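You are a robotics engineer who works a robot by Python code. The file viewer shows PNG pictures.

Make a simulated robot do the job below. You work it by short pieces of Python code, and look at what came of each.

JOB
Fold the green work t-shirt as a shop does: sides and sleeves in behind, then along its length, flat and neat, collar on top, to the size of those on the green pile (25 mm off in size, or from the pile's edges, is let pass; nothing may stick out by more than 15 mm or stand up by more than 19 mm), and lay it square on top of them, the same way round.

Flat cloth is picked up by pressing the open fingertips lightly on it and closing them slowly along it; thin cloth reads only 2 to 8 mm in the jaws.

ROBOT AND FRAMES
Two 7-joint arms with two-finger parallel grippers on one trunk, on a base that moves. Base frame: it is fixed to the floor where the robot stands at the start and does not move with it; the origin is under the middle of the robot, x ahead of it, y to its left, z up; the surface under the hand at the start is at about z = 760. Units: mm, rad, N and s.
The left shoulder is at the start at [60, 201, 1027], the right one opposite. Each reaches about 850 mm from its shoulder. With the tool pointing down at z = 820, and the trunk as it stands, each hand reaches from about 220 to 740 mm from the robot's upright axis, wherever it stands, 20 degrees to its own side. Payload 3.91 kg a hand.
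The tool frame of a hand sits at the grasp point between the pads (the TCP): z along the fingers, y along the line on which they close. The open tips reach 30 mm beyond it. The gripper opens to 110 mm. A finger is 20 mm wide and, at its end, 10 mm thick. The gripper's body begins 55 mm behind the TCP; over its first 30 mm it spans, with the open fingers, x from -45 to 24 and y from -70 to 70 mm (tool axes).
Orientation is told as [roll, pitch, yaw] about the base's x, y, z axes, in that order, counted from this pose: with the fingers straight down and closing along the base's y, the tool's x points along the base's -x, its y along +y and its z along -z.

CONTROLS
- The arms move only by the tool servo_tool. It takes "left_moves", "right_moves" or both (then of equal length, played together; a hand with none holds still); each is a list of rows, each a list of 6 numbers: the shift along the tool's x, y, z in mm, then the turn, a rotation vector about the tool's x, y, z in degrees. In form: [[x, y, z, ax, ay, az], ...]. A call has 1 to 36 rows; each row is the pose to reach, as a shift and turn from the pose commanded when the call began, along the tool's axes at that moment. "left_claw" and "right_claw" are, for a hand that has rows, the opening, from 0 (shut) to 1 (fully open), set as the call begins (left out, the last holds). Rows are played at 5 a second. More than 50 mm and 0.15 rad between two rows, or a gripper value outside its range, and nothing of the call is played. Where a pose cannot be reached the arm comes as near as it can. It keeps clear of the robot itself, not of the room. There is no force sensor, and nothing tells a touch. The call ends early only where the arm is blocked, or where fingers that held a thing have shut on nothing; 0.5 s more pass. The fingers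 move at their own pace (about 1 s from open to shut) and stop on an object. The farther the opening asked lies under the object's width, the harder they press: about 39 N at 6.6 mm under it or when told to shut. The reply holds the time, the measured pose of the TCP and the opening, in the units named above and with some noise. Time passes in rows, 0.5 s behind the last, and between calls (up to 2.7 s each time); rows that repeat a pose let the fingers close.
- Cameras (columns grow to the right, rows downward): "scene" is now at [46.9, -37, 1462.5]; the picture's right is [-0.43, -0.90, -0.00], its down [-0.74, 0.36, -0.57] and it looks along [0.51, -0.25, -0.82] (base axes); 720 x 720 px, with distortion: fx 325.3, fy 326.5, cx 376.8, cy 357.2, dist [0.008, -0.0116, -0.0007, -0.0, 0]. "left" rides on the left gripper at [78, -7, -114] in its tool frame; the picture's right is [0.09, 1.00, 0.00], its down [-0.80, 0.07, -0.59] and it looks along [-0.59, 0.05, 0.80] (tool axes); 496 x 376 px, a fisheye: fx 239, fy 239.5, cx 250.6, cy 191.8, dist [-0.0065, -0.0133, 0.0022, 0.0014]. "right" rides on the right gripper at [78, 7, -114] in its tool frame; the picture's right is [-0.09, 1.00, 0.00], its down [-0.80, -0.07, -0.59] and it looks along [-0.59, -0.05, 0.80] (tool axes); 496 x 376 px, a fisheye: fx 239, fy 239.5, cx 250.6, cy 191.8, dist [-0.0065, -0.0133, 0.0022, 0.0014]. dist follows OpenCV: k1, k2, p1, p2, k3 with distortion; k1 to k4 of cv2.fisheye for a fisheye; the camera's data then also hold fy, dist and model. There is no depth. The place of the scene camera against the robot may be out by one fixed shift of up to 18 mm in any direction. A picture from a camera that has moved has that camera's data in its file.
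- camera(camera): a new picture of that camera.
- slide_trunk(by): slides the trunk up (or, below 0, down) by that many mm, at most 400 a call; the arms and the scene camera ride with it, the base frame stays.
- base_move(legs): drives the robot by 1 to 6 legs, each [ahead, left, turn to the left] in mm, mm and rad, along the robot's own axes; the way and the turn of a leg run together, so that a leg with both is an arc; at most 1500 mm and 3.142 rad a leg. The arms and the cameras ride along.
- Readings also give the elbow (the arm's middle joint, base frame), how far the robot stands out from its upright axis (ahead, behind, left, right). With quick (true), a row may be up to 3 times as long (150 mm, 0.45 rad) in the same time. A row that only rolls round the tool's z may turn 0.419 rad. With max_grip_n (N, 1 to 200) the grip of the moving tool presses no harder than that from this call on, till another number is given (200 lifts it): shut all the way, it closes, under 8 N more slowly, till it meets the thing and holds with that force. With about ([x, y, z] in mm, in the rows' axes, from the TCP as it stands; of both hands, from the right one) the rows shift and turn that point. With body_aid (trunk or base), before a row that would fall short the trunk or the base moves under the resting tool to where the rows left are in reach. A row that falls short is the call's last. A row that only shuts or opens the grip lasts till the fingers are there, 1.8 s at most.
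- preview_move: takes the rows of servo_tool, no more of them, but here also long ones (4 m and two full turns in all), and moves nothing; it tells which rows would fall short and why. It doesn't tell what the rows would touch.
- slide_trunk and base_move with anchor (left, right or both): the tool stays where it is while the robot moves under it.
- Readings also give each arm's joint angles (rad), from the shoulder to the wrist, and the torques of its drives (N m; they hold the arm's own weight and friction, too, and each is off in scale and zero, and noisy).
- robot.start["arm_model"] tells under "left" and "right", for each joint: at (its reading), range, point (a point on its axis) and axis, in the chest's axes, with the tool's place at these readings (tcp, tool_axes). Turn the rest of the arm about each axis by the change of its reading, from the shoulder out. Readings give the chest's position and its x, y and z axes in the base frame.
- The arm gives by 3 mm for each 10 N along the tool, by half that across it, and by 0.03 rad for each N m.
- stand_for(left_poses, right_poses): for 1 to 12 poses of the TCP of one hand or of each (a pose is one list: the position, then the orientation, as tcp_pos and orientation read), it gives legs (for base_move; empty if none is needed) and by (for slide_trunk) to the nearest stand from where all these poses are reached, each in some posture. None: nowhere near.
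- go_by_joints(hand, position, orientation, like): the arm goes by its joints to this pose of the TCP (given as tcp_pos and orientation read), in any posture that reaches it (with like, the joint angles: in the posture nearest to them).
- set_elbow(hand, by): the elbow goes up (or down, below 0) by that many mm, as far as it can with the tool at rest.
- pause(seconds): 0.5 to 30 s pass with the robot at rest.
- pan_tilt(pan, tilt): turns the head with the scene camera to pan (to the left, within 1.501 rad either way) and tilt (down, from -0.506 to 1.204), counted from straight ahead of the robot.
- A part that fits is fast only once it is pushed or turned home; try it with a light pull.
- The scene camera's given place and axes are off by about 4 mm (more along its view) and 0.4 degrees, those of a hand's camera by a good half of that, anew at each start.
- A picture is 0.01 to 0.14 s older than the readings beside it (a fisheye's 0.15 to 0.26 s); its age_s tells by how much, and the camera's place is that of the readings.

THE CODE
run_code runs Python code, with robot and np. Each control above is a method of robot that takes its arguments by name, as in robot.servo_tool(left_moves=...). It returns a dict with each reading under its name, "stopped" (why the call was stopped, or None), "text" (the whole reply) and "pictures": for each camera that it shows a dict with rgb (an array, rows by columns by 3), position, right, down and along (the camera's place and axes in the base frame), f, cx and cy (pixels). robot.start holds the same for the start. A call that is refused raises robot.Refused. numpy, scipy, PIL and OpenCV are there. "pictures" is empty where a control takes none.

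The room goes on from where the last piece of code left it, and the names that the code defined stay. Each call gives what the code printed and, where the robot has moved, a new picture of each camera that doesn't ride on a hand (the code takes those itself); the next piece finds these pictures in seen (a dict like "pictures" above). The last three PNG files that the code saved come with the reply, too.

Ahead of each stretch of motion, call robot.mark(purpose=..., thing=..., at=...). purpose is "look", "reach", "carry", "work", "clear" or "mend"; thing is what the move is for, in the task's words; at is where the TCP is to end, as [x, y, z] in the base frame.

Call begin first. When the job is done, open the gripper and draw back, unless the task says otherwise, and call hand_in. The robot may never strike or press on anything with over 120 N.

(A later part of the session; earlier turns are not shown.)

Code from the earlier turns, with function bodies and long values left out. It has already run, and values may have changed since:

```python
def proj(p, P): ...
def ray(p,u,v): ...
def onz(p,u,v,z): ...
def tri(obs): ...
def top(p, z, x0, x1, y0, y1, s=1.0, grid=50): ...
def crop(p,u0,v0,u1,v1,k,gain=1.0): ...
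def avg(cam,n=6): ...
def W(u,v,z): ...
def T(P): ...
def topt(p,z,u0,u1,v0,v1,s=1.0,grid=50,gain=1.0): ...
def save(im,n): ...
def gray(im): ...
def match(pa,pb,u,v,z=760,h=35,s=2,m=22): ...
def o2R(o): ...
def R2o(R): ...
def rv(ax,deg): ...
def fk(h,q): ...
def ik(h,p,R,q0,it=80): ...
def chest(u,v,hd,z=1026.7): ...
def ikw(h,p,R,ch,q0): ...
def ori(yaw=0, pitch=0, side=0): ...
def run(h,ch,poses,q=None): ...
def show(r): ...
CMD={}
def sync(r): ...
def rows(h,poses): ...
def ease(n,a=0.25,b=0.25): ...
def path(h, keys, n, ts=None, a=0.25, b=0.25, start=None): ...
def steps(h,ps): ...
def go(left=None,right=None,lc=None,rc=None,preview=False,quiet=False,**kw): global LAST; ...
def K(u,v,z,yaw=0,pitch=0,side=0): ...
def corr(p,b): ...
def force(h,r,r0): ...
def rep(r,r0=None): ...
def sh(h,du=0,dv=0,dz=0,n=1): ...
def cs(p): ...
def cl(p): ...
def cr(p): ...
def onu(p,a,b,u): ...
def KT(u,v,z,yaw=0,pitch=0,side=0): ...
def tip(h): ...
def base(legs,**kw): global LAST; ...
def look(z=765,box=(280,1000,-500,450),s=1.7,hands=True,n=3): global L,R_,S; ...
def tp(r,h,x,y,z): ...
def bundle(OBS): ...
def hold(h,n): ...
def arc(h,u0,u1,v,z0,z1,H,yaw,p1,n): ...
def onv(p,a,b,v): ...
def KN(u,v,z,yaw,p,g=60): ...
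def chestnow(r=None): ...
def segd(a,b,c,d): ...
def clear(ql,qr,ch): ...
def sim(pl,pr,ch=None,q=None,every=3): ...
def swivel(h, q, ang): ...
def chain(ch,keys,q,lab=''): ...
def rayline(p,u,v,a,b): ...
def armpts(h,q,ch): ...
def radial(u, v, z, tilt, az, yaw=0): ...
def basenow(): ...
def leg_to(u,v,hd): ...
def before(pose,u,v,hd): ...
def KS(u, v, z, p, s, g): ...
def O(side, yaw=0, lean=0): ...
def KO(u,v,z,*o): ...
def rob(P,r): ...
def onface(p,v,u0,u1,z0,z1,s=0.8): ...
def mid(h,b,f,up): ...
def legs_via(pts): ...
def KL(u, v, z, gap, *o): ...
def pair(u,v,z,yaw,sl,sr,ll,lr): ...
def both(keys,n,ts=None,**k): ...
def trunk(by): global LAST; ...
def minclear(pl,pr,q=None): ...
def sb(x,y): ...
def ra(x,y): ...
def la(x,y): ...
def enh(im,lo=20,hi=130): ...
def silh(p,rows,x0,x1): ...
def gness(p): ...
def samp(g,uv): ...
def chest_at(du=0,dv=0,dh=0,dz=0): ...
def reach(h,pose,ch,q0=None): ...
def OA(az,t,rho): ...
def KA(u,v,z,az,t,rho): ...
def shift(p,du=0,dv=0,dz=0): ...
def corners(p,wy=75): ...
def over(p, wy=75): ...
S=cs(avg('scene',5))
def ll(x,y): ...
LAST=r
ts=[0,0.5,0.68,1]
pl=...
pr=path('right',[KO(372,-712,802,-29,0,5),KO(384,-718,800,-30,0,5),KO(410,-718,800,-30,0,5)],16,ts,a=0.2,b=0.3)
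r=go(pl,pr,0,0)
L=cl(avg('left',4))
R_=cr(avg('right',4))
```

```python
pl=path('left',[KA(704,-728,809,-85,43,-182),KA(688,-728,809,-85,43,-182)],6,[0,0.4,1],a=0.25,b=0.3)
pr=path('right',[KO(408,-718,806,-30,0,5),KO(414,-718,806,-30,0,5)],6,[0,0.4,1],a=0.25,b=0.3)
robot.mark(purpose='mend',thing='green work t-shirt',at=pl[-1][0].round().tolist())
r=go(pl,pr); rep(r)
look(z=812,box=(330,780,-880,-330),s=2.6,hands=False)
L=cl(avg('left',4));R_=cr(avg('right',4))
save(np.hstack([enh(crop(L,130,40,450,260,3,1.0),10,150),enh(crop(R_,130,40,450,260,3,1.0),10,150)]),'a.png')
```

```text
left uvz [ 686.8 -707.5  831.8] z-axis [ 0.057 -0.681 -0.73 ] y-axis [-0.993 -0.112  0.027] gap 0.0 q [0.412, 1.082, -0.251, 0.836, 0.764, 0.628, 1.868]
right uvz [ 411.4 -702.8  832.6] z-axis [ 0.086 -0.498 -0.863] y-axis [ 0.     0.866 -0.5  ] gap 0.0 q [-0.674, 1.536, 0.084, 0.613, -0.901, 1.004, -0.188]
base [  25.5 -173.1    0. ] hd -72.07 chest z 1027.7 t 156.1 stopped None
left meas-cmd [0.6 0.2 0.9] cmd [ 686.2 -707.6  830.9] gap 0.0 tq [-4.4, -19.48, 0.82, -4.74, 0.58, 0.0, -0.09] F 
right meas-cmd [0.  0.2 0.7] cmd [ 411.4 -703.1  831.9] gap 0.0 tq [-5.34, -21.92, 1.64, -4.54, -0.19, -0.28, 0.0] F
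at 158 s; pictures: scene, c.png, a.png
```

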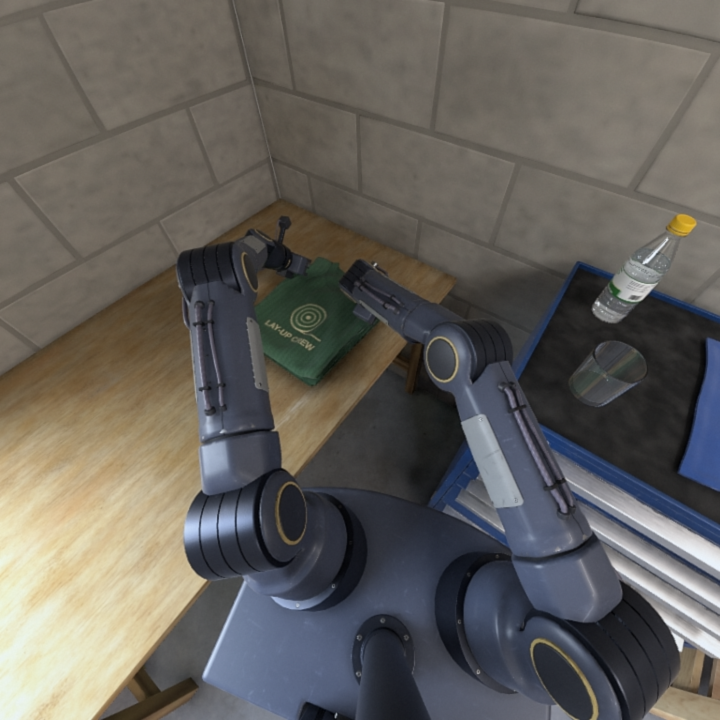

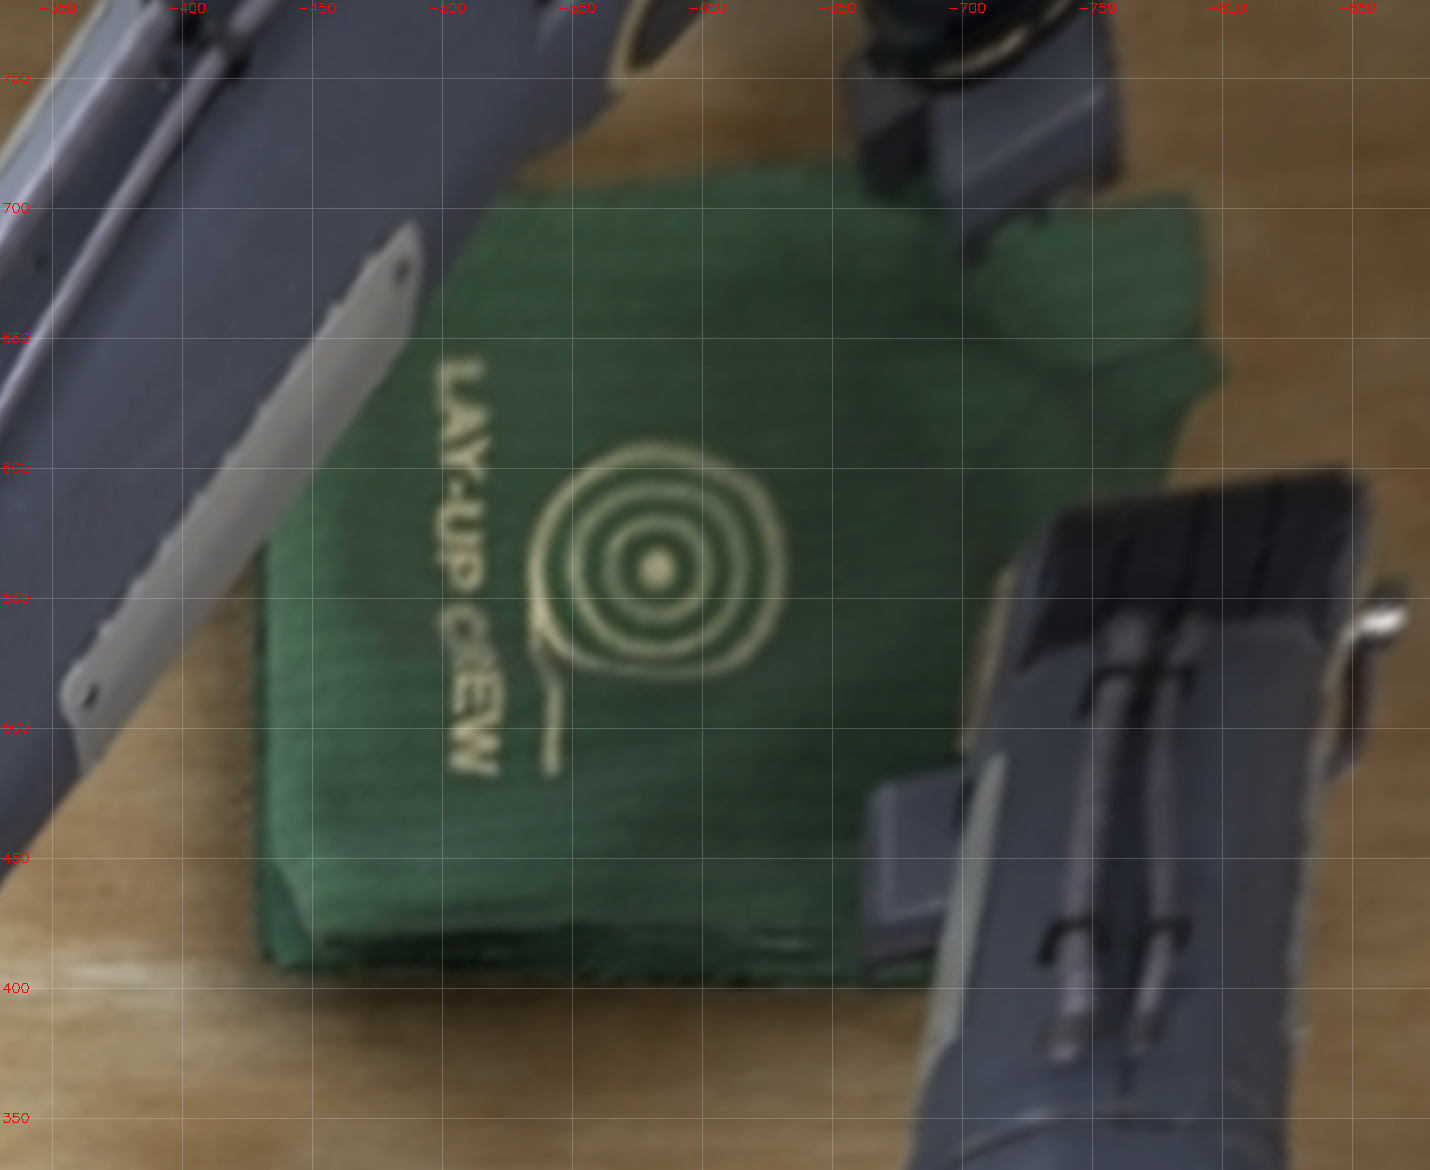

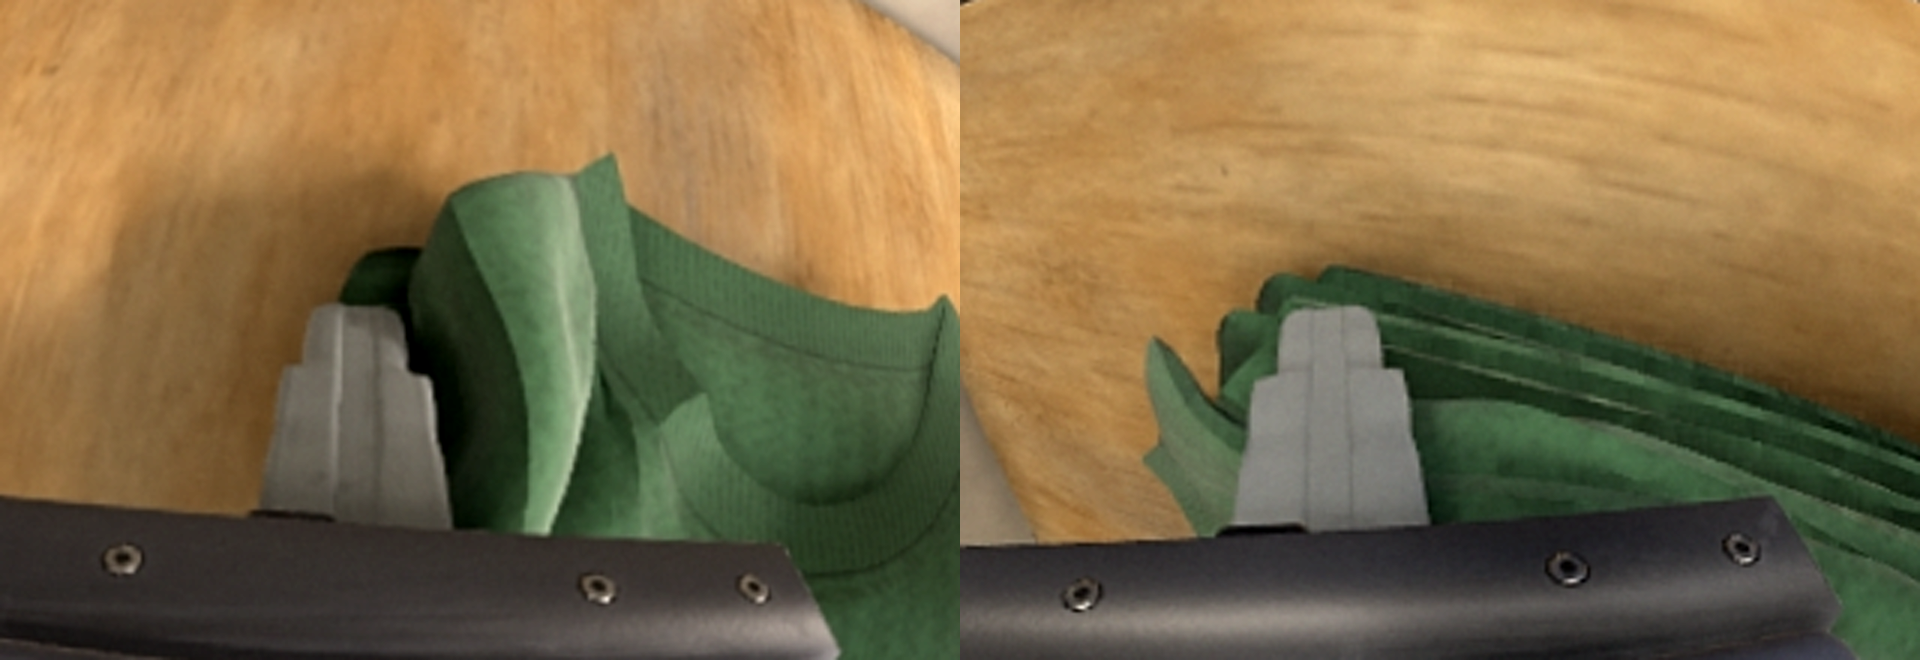

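```python
pl=path('left',[KA(722,-726,809,-85,43,-182),KA(742,-715,835,-80,43,-182)],8,[0,0.55,1],a=0.25,b=0.3)
pr=path('right',[KO(396,-716,807,-30,0,5),KO(380,-690,850,-30,0,5)],8,[0,0.45,1],a=0.25,b=0.3)
robot.mark(purpose='mend',thing='green work t-shirt',at=pl[-1][0].round().tolist())
r=go(pl,pr); rep(r)
look(z=812,box=(330,780,-880,-330),s=2.6,hands=False)
L=cl(avg('left',4));R_=cr(avg('right',4))
save(np.hstack([enh(crop(L,176,40,496,260,3,1.0),10,150),enh(crop(R_,130,40,450,260,3,1.0),10,150)]),'a.png')
```

```text
left uvz [ 738.9 -694.   857.3] z-axis [ 0.116 -0.67  -0.733] y-axis [-0.98  -0.198  0.026] gap 0.0 q [0.452, 1.114, -0.325, 0.653, 0.73, 0.731, 2.019]
right uvz [ 377.7 -674.9  876.3] z-axis [ 0.086 -0.498 -0.863] y-axis [ 0.     0.866 -0.5  ] gap 0.0 q [-0.709, 1.304, 0.051, 0.96, -0.915, 0.944, -0.065]
base [  25.5 -173.1    0. ] hd -72.07 chest z 1027.7 t 159.6 stopped None
left meas-cmd [0.5 0.8 0.4] cmd [ 738.4 -694.9  856.9] gap 0.0 tq [-4.39, -21.88, -0.46, -6.43, 0.77, -0.4, -0.09] F 
right meas-cmd [0.3 0.1 0.4] cmd [ 377.4 -675.1  875.9] gap 0.0 tq [-5.06, -21.24, 2.14, -5.35, -0.28, 0.05, -0.07] F
at 160 s; pictures: scene, c.png, a.png
```

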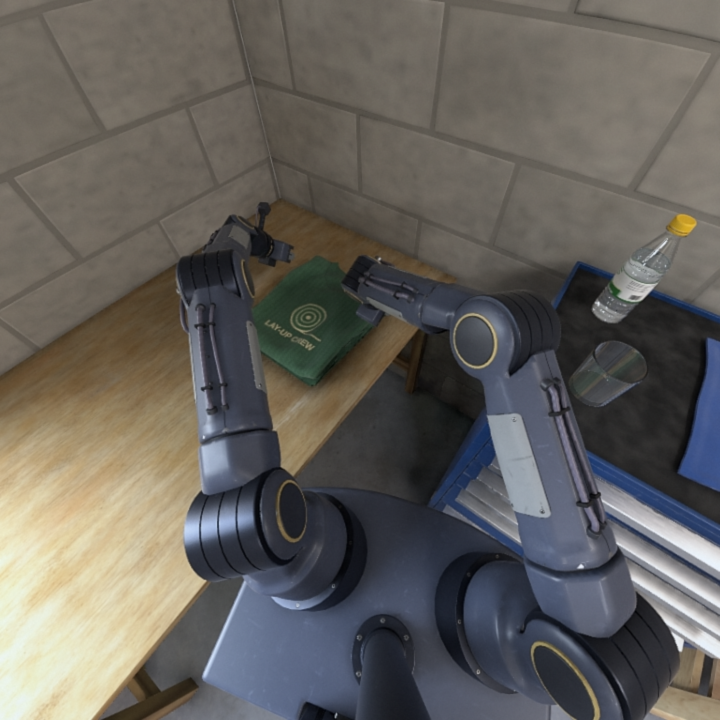

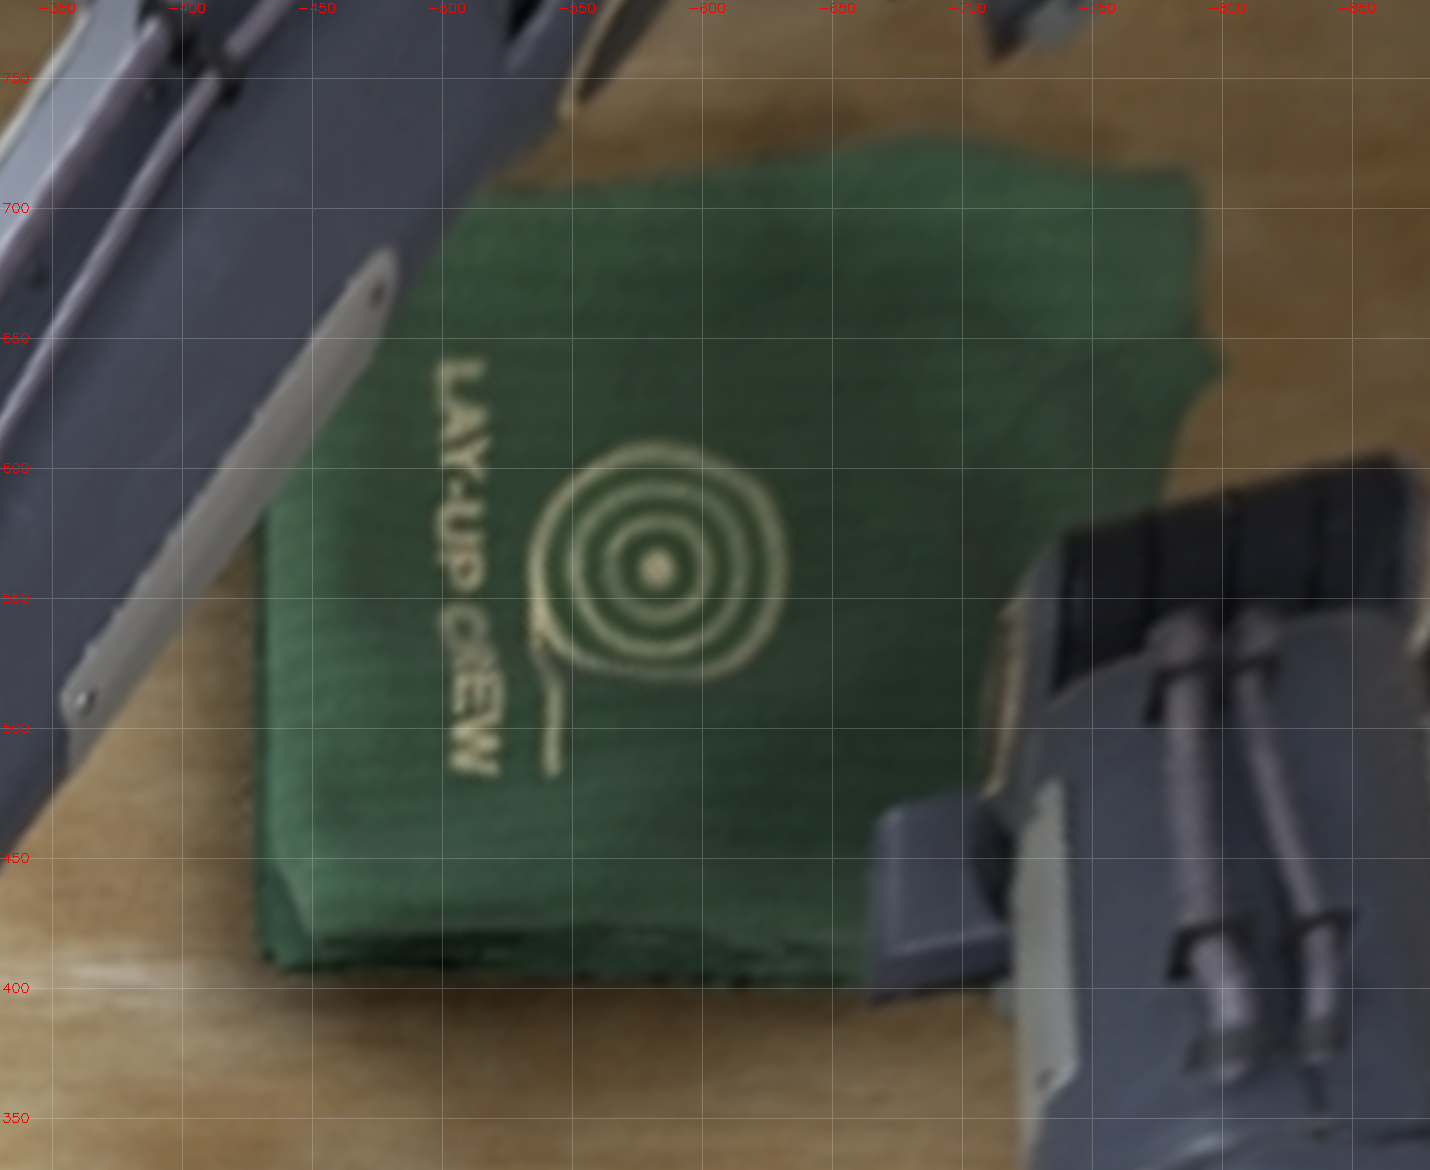

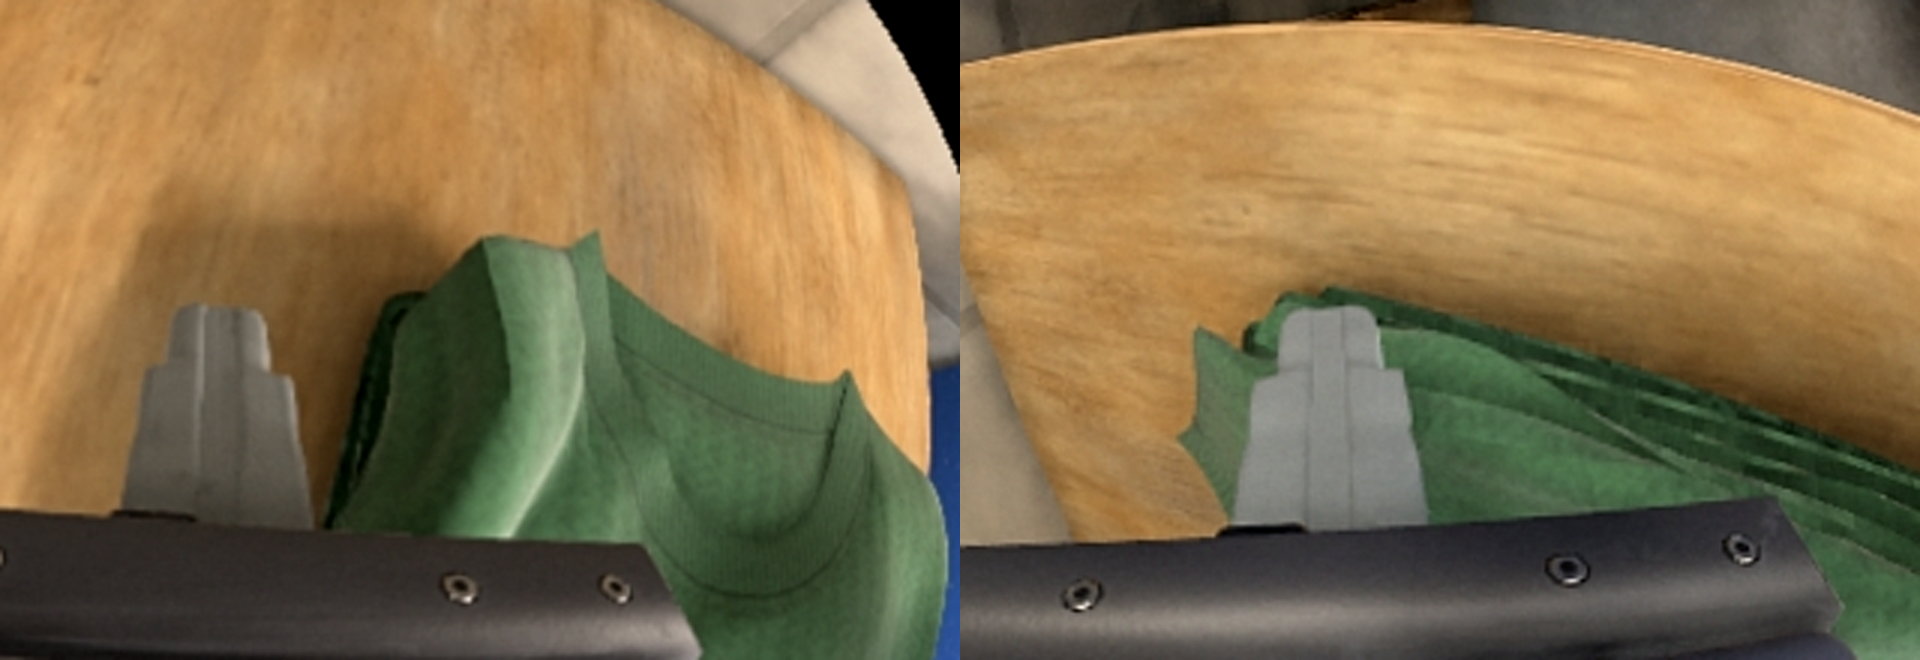

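```python
def sp(u,v,z=812): return (S,*proj(S,W(u,v,z)))
def la(x,y): return (L,176+(x+.5)/3-.5,40+(y+.5)/3-.5)
for n,a,b in (('apex',sp(713,-789),la(486,238)),('collar tip',sp(638,-802),la(597,232))):
    X,e=tri([a,b]);print(n,T(X).round(),np.round(e,1))
print(T(L['position']))
for n,p in (('low corner',(410,308)),('low2',(393,350)),('low3',(378,450)),('low4',(335,525)),('pile',(385,300)),('ridge',(510,370)),('ridge2',(495,430)),('ridge3',(445,525))):
    c=la(*p); print(n,[T(onz(*c,z)).round().tolist() for z in (795,805,815,830,845)])
save(np.hstack([topt(S,830,560,800,-830,-560,3.4,gain=1.6),topt(L,830,560,800,-830,-560,3.4,gain=1.5)]),'b.png')
save(topt(R_,805,340,520,-830,-500,4,gain=1.6),'r.png')
```

```text
apex [ 683. -760.  842.] [1.7 1.7]
collar tip [ 634. -796.  815.] [2.4 2.4]
[ 741.51392125 -668.22622013  994.55441932]
low corner [[687.0, -753.0, 795.0], [690.0, -749.0, 805.0], [693.0, -745.0, 815.0], [697.0, -738.0, 830.0], [701.0, -732.0, 845.0]]
low2 [[690.0, -738.0, 795.0], [692.0, -735.0, 805.0], [695.0, -731.0, 815.0], [699.0, -726.0, 830.0], [703.0, -721.0, 845.0]]
low3 [[687.0, -708.0, 795.0], [690.0, -706.0, 805.0], [693.0, -704.0, 815.0], [697.0, -701.0, 830.0], [701.0, -698.0, 845.0]]
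low4 [[695.0, -683.0, 795.0], [697.0, -683.0, 805.0], [699.0, -682.0, 815.0], [703.0, -681.0, 830.0], [706.0, -680.0, 845.0]]
pile [[695.0, -753.0, 795.0], [698.0, -749.0, 805.0], [700.0, -745.0, 815.0], [703.0, -738.0, 830.0], [707.0, -732.0, 845.0]]
ridge [[650.0, -744.0, 795.0], [655.0, -741.0, 805.0], [659.0, -737.0, 815.0], [666.0, -731.0, 830.0], [673.0, -725.0, 845.0]]
ridge2 [[652.0, -724.0, 795.0], [656.0, -721.0, 805.0], [661.0, -719.0, 815.0], [668.0, -714.0, 830.0], [674.0, -710.0, 845.0]]
ridge3 [[662.0, -692.0, 795.0], [666.0, -691.0, 805.0], [670.0, -689.0, 815.0], [676.0, -688.0, 830.0], [682.0, -686.0, 845.0]]
at 160 s; pictures: b.png, r.png
```

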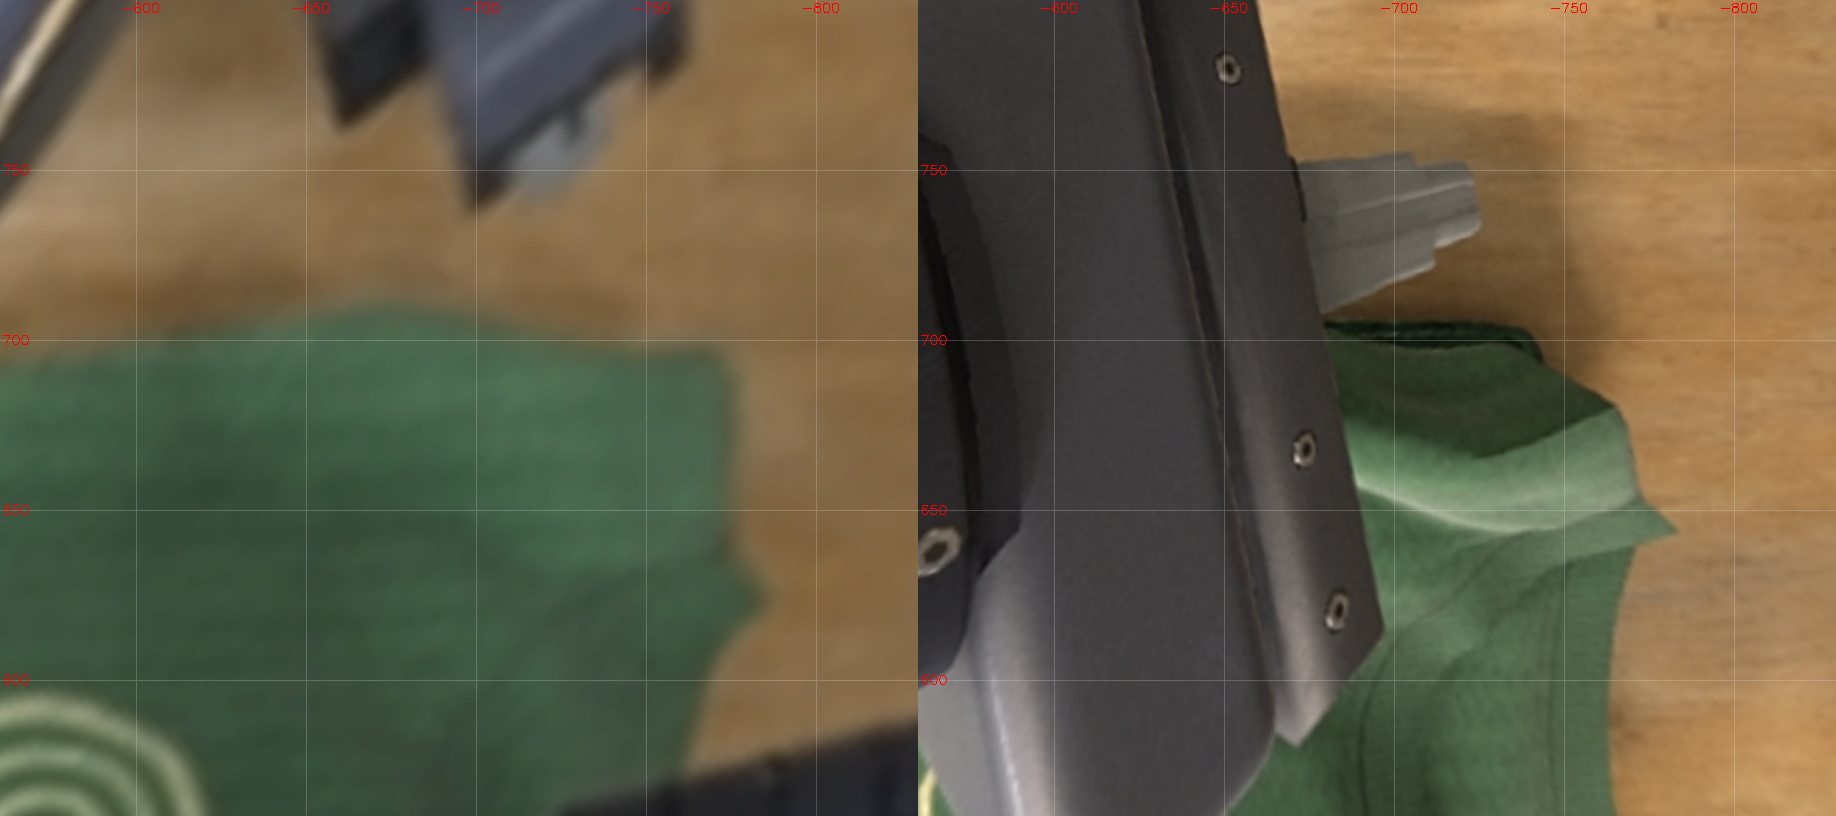

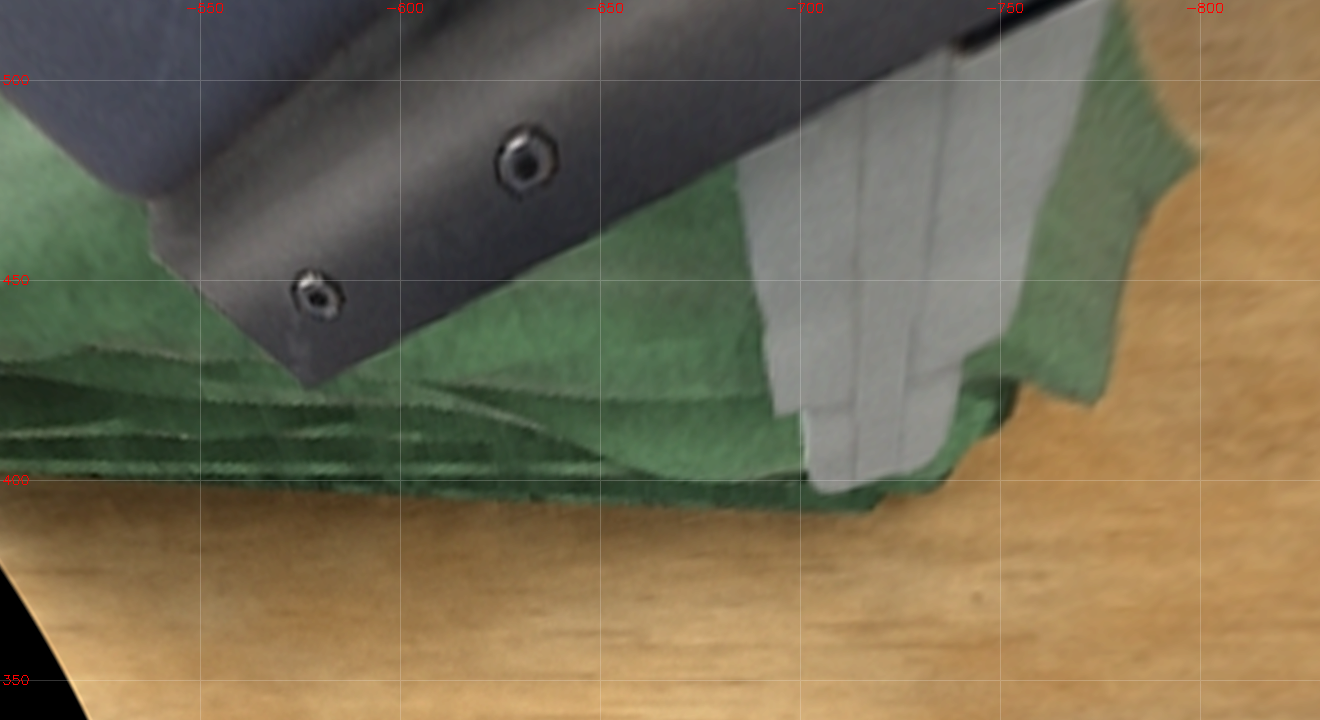

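```python
pl=path('left',[KA(715,-735,866,-79,40,-181),KA(678,-744,856,-78,38,-180),KA(677,-746,835,-78,38,-180),KA(680,-746,807,-78,38,-180)],13,[0,0.27,0.52,0.7,1],a=0.2,b=0.3)
print(steps('left',pl),over(pl[-1]))
q=sim(pl,hold('right',len(pl)),every=4)
robot.mark(purpose='mend',thing='green work t-shirt',at=pl[-1][0].round().tolist())
r=go(pl,None); rep(r)
look(z=812,box=(330,780,-880,-330),s=2.6,hands=False)
L=cl(avg('left',4))
save(enh(crop(L,130,40,496,260,4,1.0),10,150),'a.png')
```

```text
(np.float64(19.04780378696513), 0.020073329111368853) (846, 846)
3 [ 710. -716.  889.] [ 377. -675.  876.] err 0 0 clear 135 (1, 1) [ 0.33  1.08 -0.42  0.67  0.66  0.76  2.17] [-0.7   1.31  0.05  0.96 -0.92  0.94 -0.07]
7 [ 673. -728.  860.] [ 377. -675.  876.] err 0 0 clear 109 (1, 1) [ 0.25  1.08 -0.43  0.8   0.65  0.65  2.19] [-0.7   1.31  0.05  0.96 -0.92  0.94 -0.07]
11 [ 676. -728.  832.] [ 377. -675.  876.] err 0 0 clear 106 (1, 1) [ 0.29  1.13 -0.41  0.78  0.66  0.62  2.16] [-0.7   1.31  0.05  0.96 -0.92  0.94 -0.07]
12 [ 676. -728.  831.] [ 377. -675.  876.] err 0 0 clear 106 (1, 1) [ 0.29  1.13 -0.41  0.77  0.67  0.62  2.16] [-0.7   1.31  0.05  0.96 -0.92  0.94 -0.07]
left uvz [ 676.  -728.   834.8] z-axis [ 0.129 -0.607 -0.784] y-axis [-0.979 -0.206 -0.002] gap 0.0 q [0.291, 1.121, -0.394, 0.787, 0.667, 0.613, 2.143]
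right uvz [ 377.7 -674.9  876.1] z-axis [ 0.086 -0.498 -0.863] y-axis [ 0.     0.866 -0.5  ] gap 0.0 q [-0.709, 1.307, 0.051, 0.955, -0.915, 0.946, -0.068]
base [  25.5 -173.1    0. ] hd -72.07 chest z 1027.7 t 162.8 stopped None
left meas-cmd [-0.1 -0.1  4.2] cmd [ 676.2 -727.9  830.6] gap 0.0 tq [-1.8, -15.69, -1.17, -3.56, -0.03, -0.1, -0.02] F 
right meas-cmd [0.3 0.1 0.2] cmd [ 377.4 -675.1  875.9] gap 0.0 tq [-4.86, -20.96, 2.11, -5.33, -0.35, 0.03, -0.01] F
at 163 s; pictures: scene, c.png, a.png
```

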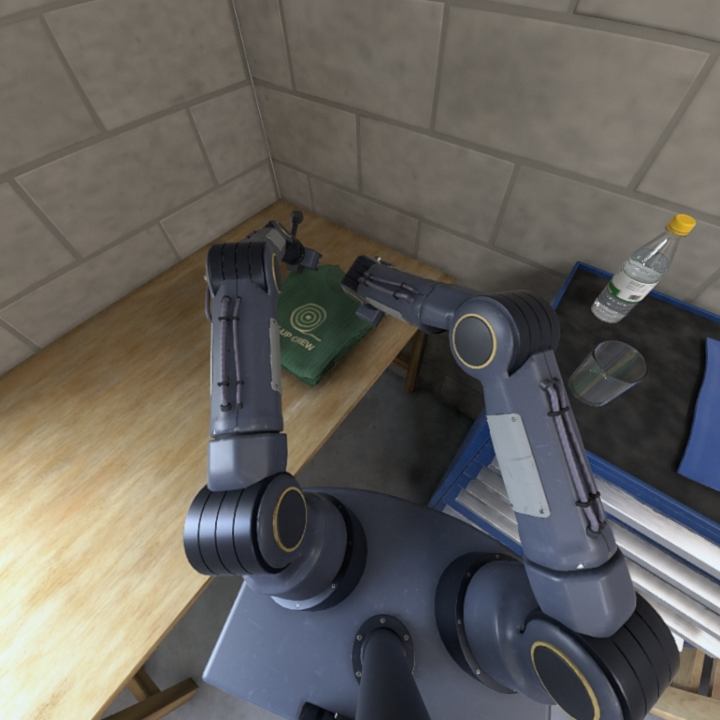

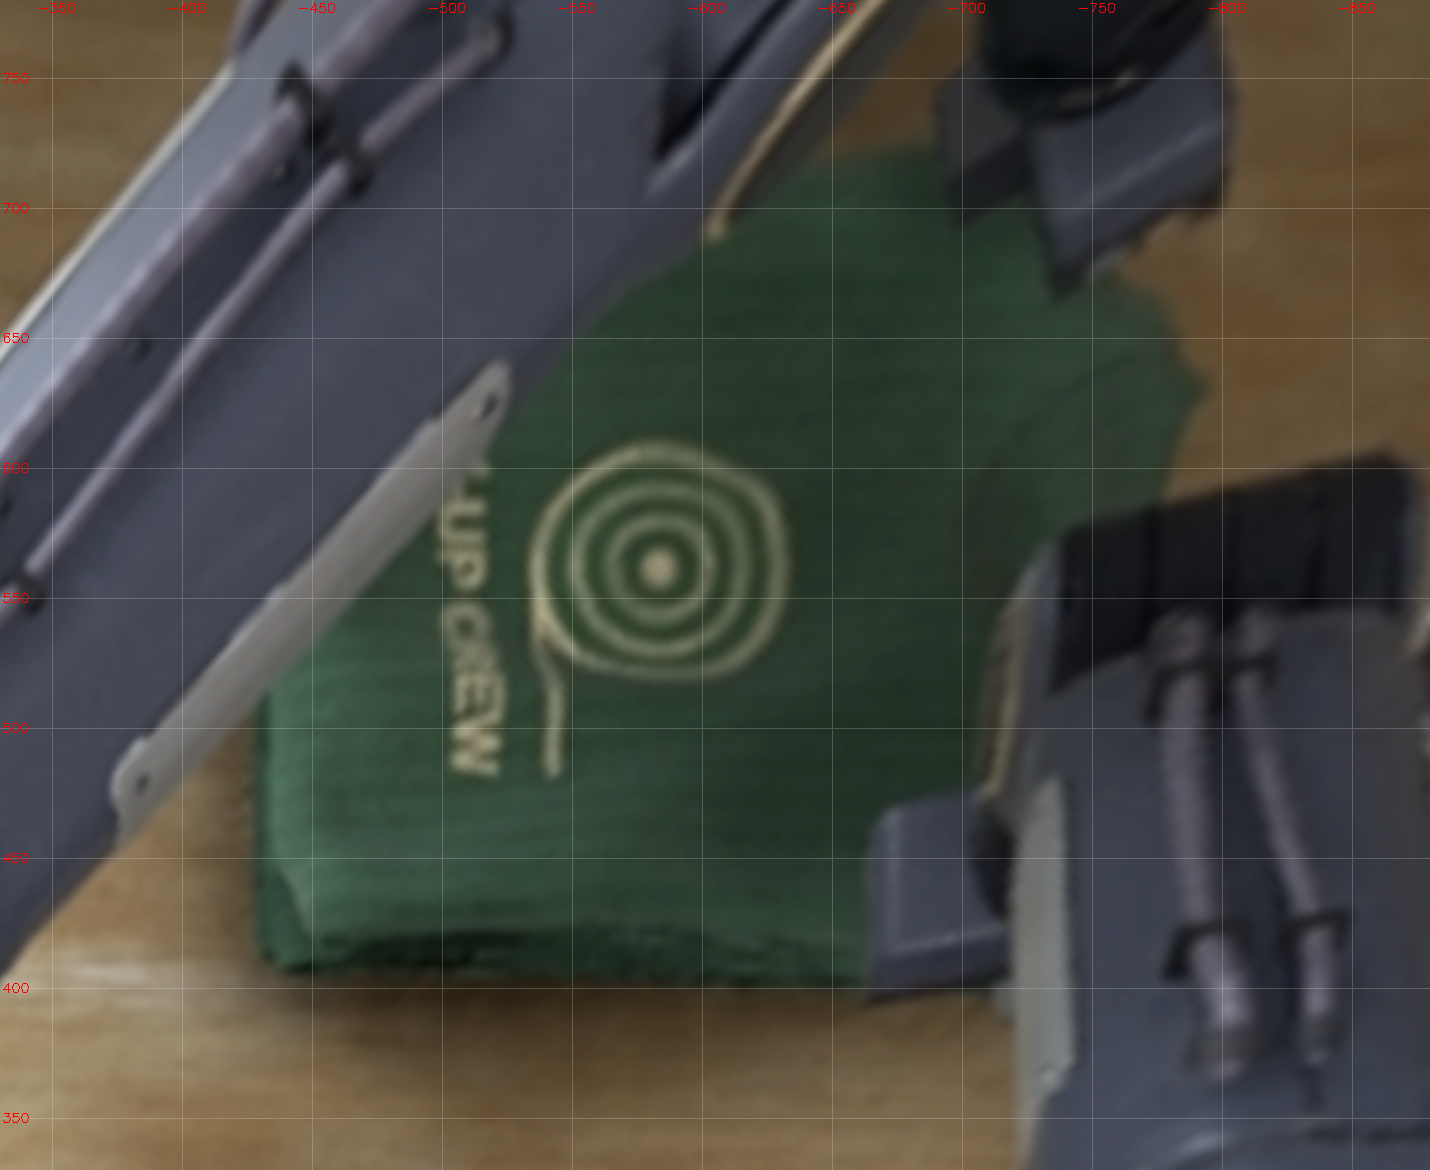

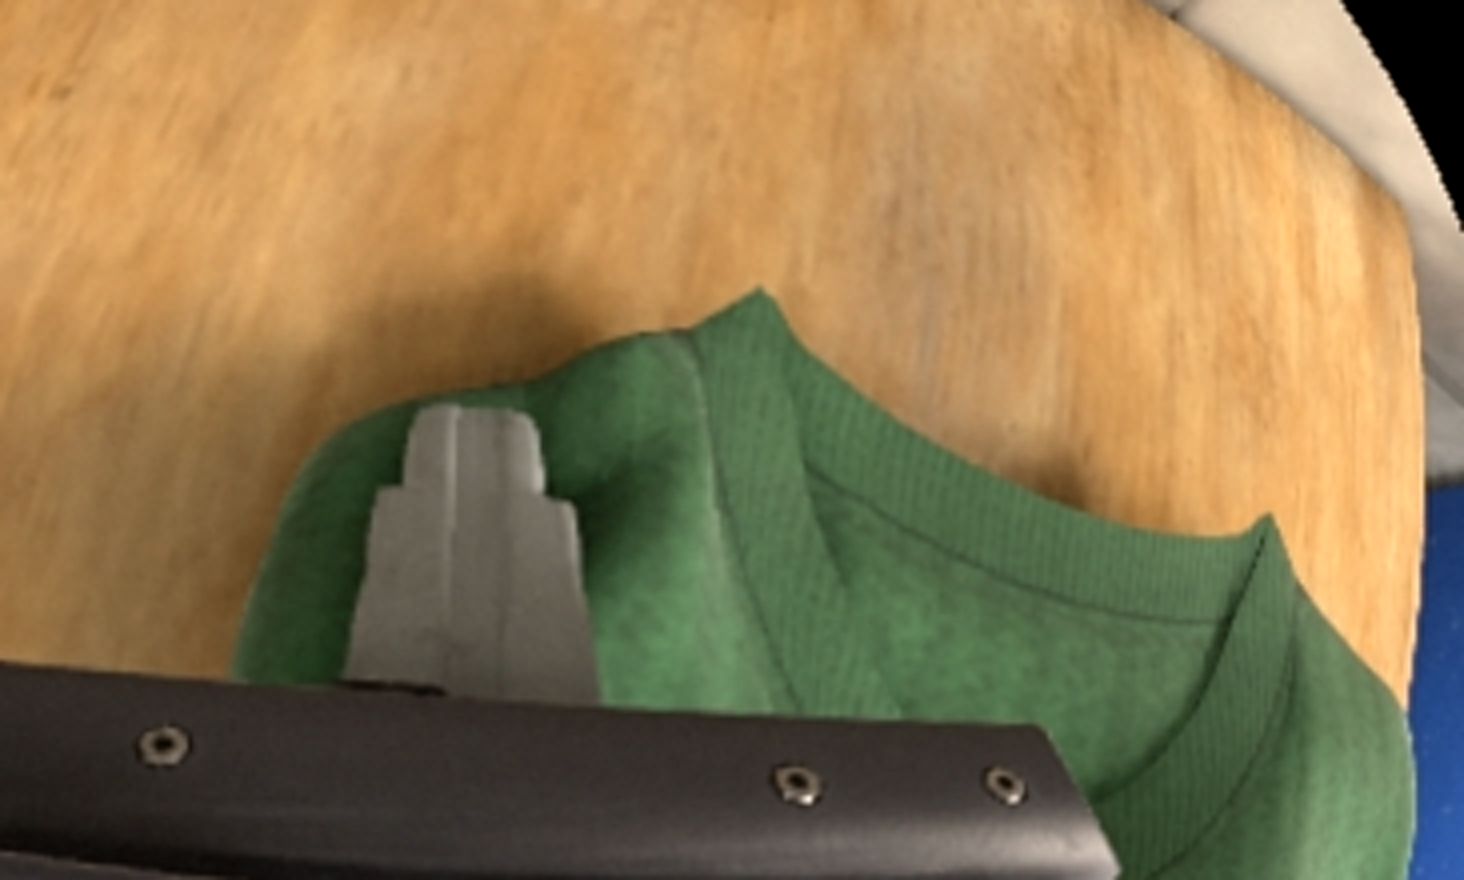

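```python
print(T(L['position']))
def l4(x,y): return (L,130+(x+.5)/4-.5,40+(y+.5)/4-.5)
for n,p in (('a',(340,425)),('b',(280,510)),('c',(235,670)),('tip',(762,290)),('near tip',(1268,515)),('hump',(650,340))):
    c=l4(*p); print(n,[T(onz(*c,z)).round().tolist() for z in (800,810,820,830)])
ch=chestnow()
for u,v in ((470,-700),(500,-700),(520,-680)):
    row=[]
    for az,t,rho in ((-45,35,-60),(-45,45,-90),(-35,45,-90),(-30,35,-30),(-60,35,-70)):
        q,e=reach('right',KA(u,v,815,az,t,rho),ch); row.append((az,t,rho,round(e),float(round(q[3],2)),over(KA(u,v,815,az,t,rho))[0]))
    print(u,v,row)
```

```text
[ 676.91930818 -713.5142664   973.51775162]
a [[704.0, -747.0, 800.0], [702.0, -745.0, 810.0], [701.0, -743.0, 820.0], [699.0, -741.0, 830.0]]
b [[710.0, -729.0, 800.0], [708.0, -728.0, 810.0], [706.0, -727.0, 820.0], [704.0, -726.0, 830.0]]
c [[710.0, -698.0, 800.0], [708.0, -699.0, 810.0], [706.0, -700.0, 820.0], [704.0, -701.0, 830.0]]
tip [[633.0, -798.0, 800.0], [635.0, -794.0, 810.0], [638.0, -789.0, 820.0], [640.0, -784.0, 830.0]]
near tip [[479.0, -801.0, 800.0], [491.0, -796.0, 810.0], [502.0, -791.0, 820.0], [514.0, -786.0, 830.0]]
hump [[652.0, -780.0, 800.0], [654.0, -776.0, 810.0], [655.0, -772.0, 820.0], [657.0, -769.0, 830.0]]
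470 -700 [(-45, 35, -60, 0, 0.74, 840), (-45, 45, -90, 0, 0.95, 822), (-35, 45, -90, 0, 0.98, 822), (-30, 35, -30, 0, 0.76, 851), (-60, 35, -70, 0, 0.61, 839)]
500 -700 [(-45, 35, -60, 0, 0.47, 840), (-45, 45, -90, 0, 0.76, 822), (-35, 45, -90, 0, 0.8, 822), (-30, 35, -30, 0, 0.52, 851), (-60, 35, -70, 0, 0.19, 839)]
520 -680 [(-45, 35, -60, 0, 0.34, 840), (-45, 45, -90, 0, 0.68, 822), (-35, 45, -90, 0, 0.74, 822), (-30, 35, -30, 0, 0.43, 851), (-60, 35, -70, 5, 0.08, 839)]
at 163 s; pictures: none, as the robot has not moved
```

```python
pr=path('right',[KA(450,-698,852,-58,33,-68),KA(488,-700,838,-46,35,-60),KA(490,-700,816,-45,35,-60)],11,[0,0.5,0.78,1],a=0.2,b=0.3)
l0=CMD['left']; pl=[l0]*8+[shift(l0,0,0,z) for z in (1.5,3,4.5)]
pl+=path('left',[shift(l0,-14,0,4.5)],5,start=pl[-1],a=0.3,b=0.3)
pr+=path('right',[shift(pr[-1],-15,0,0)],5,start=pr[-1],a=0.3,b=0.3)
print(steps('right',pr)); q=sim(pl,pr,every=5)
robot.mark(purpose='mend',thing='green work t-shirt',at=pr[-1][0].round().tolist())
r=go(pl,pr); rep(r)
look(z=812,box=(330,780,-880,-330),s=2.6,hands=False)
L=cl(avg('left',4));R_=cr(avg('right',4))
save(np.hstack([enh(crop(L,150,40,496,260,2.8,1.0),10,150),enh(crop(R_,80,0,426,220,2.8,1.0),10,150)]),'a.png')
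```

```text
(np.float64(18.56020922383825), 0.05506918217550916)
4 [ 676. -728.  831.] [ 438. -684.  877.] err 0 0 clear 100 (1, 1) [ 0.29  1.14 -0.4   0.77  0.66  0.62  2.16] [-0.67  1.41  0.14  0.76 -0.91  0.84 -0.26]
9 [ 676. -728.  834.] [ 478. -688.  843.] err 0 0 clear 95 (3, 3) [ 0.29  1.13 -0.41  0.77  0.66  0.62  2.16] [-0.63  1.56  0.23  0.57 -0.88  0.74 -0.44]
14 [ 663. -728.  835.] [ 464. -688.  841.] err 0 0 clear 95 (3, 3) [ 0.26  1.1  -0.4   0.84  0.66  0.59  2.15] [-0.61  1.51  0.21  0.69 -0.9   0.69 -0.39]
15 [ 662. -728.  835.] [ 463. -688.  841.] err 0 0 clear 95 (3, 3) [ 0.26  1.1  -0.4   0.85  0.66  0.58  2.15] [-0.61  1.5   0.2   0.7  -0.9   0.69 -0.39]
left uvz [ 662.4 -727.4  836. ] z-axis [ 0.13  -0.603 -0.787] y-axis [-0.978 -0.207 -0.003] gap 0.0 q [0.26, 1.089, -0.394, 0.862, 0.665, 0.574, 2.14]
right uvz [ 463.2 -687.8  841.2] z-axis [ 0.407 -0.405 -0.819] y-axis [-0.151  0.854 -0.497] gap 0.0 q [-0.616, 1.491, 0.188, 0.71, -0.883, 0.679, -0.386]
base [  25.5 -173.1    0. ] hd -72.07 chest z 1027.7 t 166.2 stopped None
left meas-cmd [0.3 0.5 0.9] cmd [ 662.2 -727.9  835.1] gap 0.0 tq [-4.41, -19.15, -0.22, -4.56, 0.5, -0.17, -0.11] F 
right meas-cmd [0.4 0.  0.6] cmd [ 462.8 -687.8  840.6] gap 0.0 tq [-4.56, -22.18, 2.25, -4.39, -0.14, -0.1, 0.01] F
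at 166 s; pictures: scene, c.png, a.png
```

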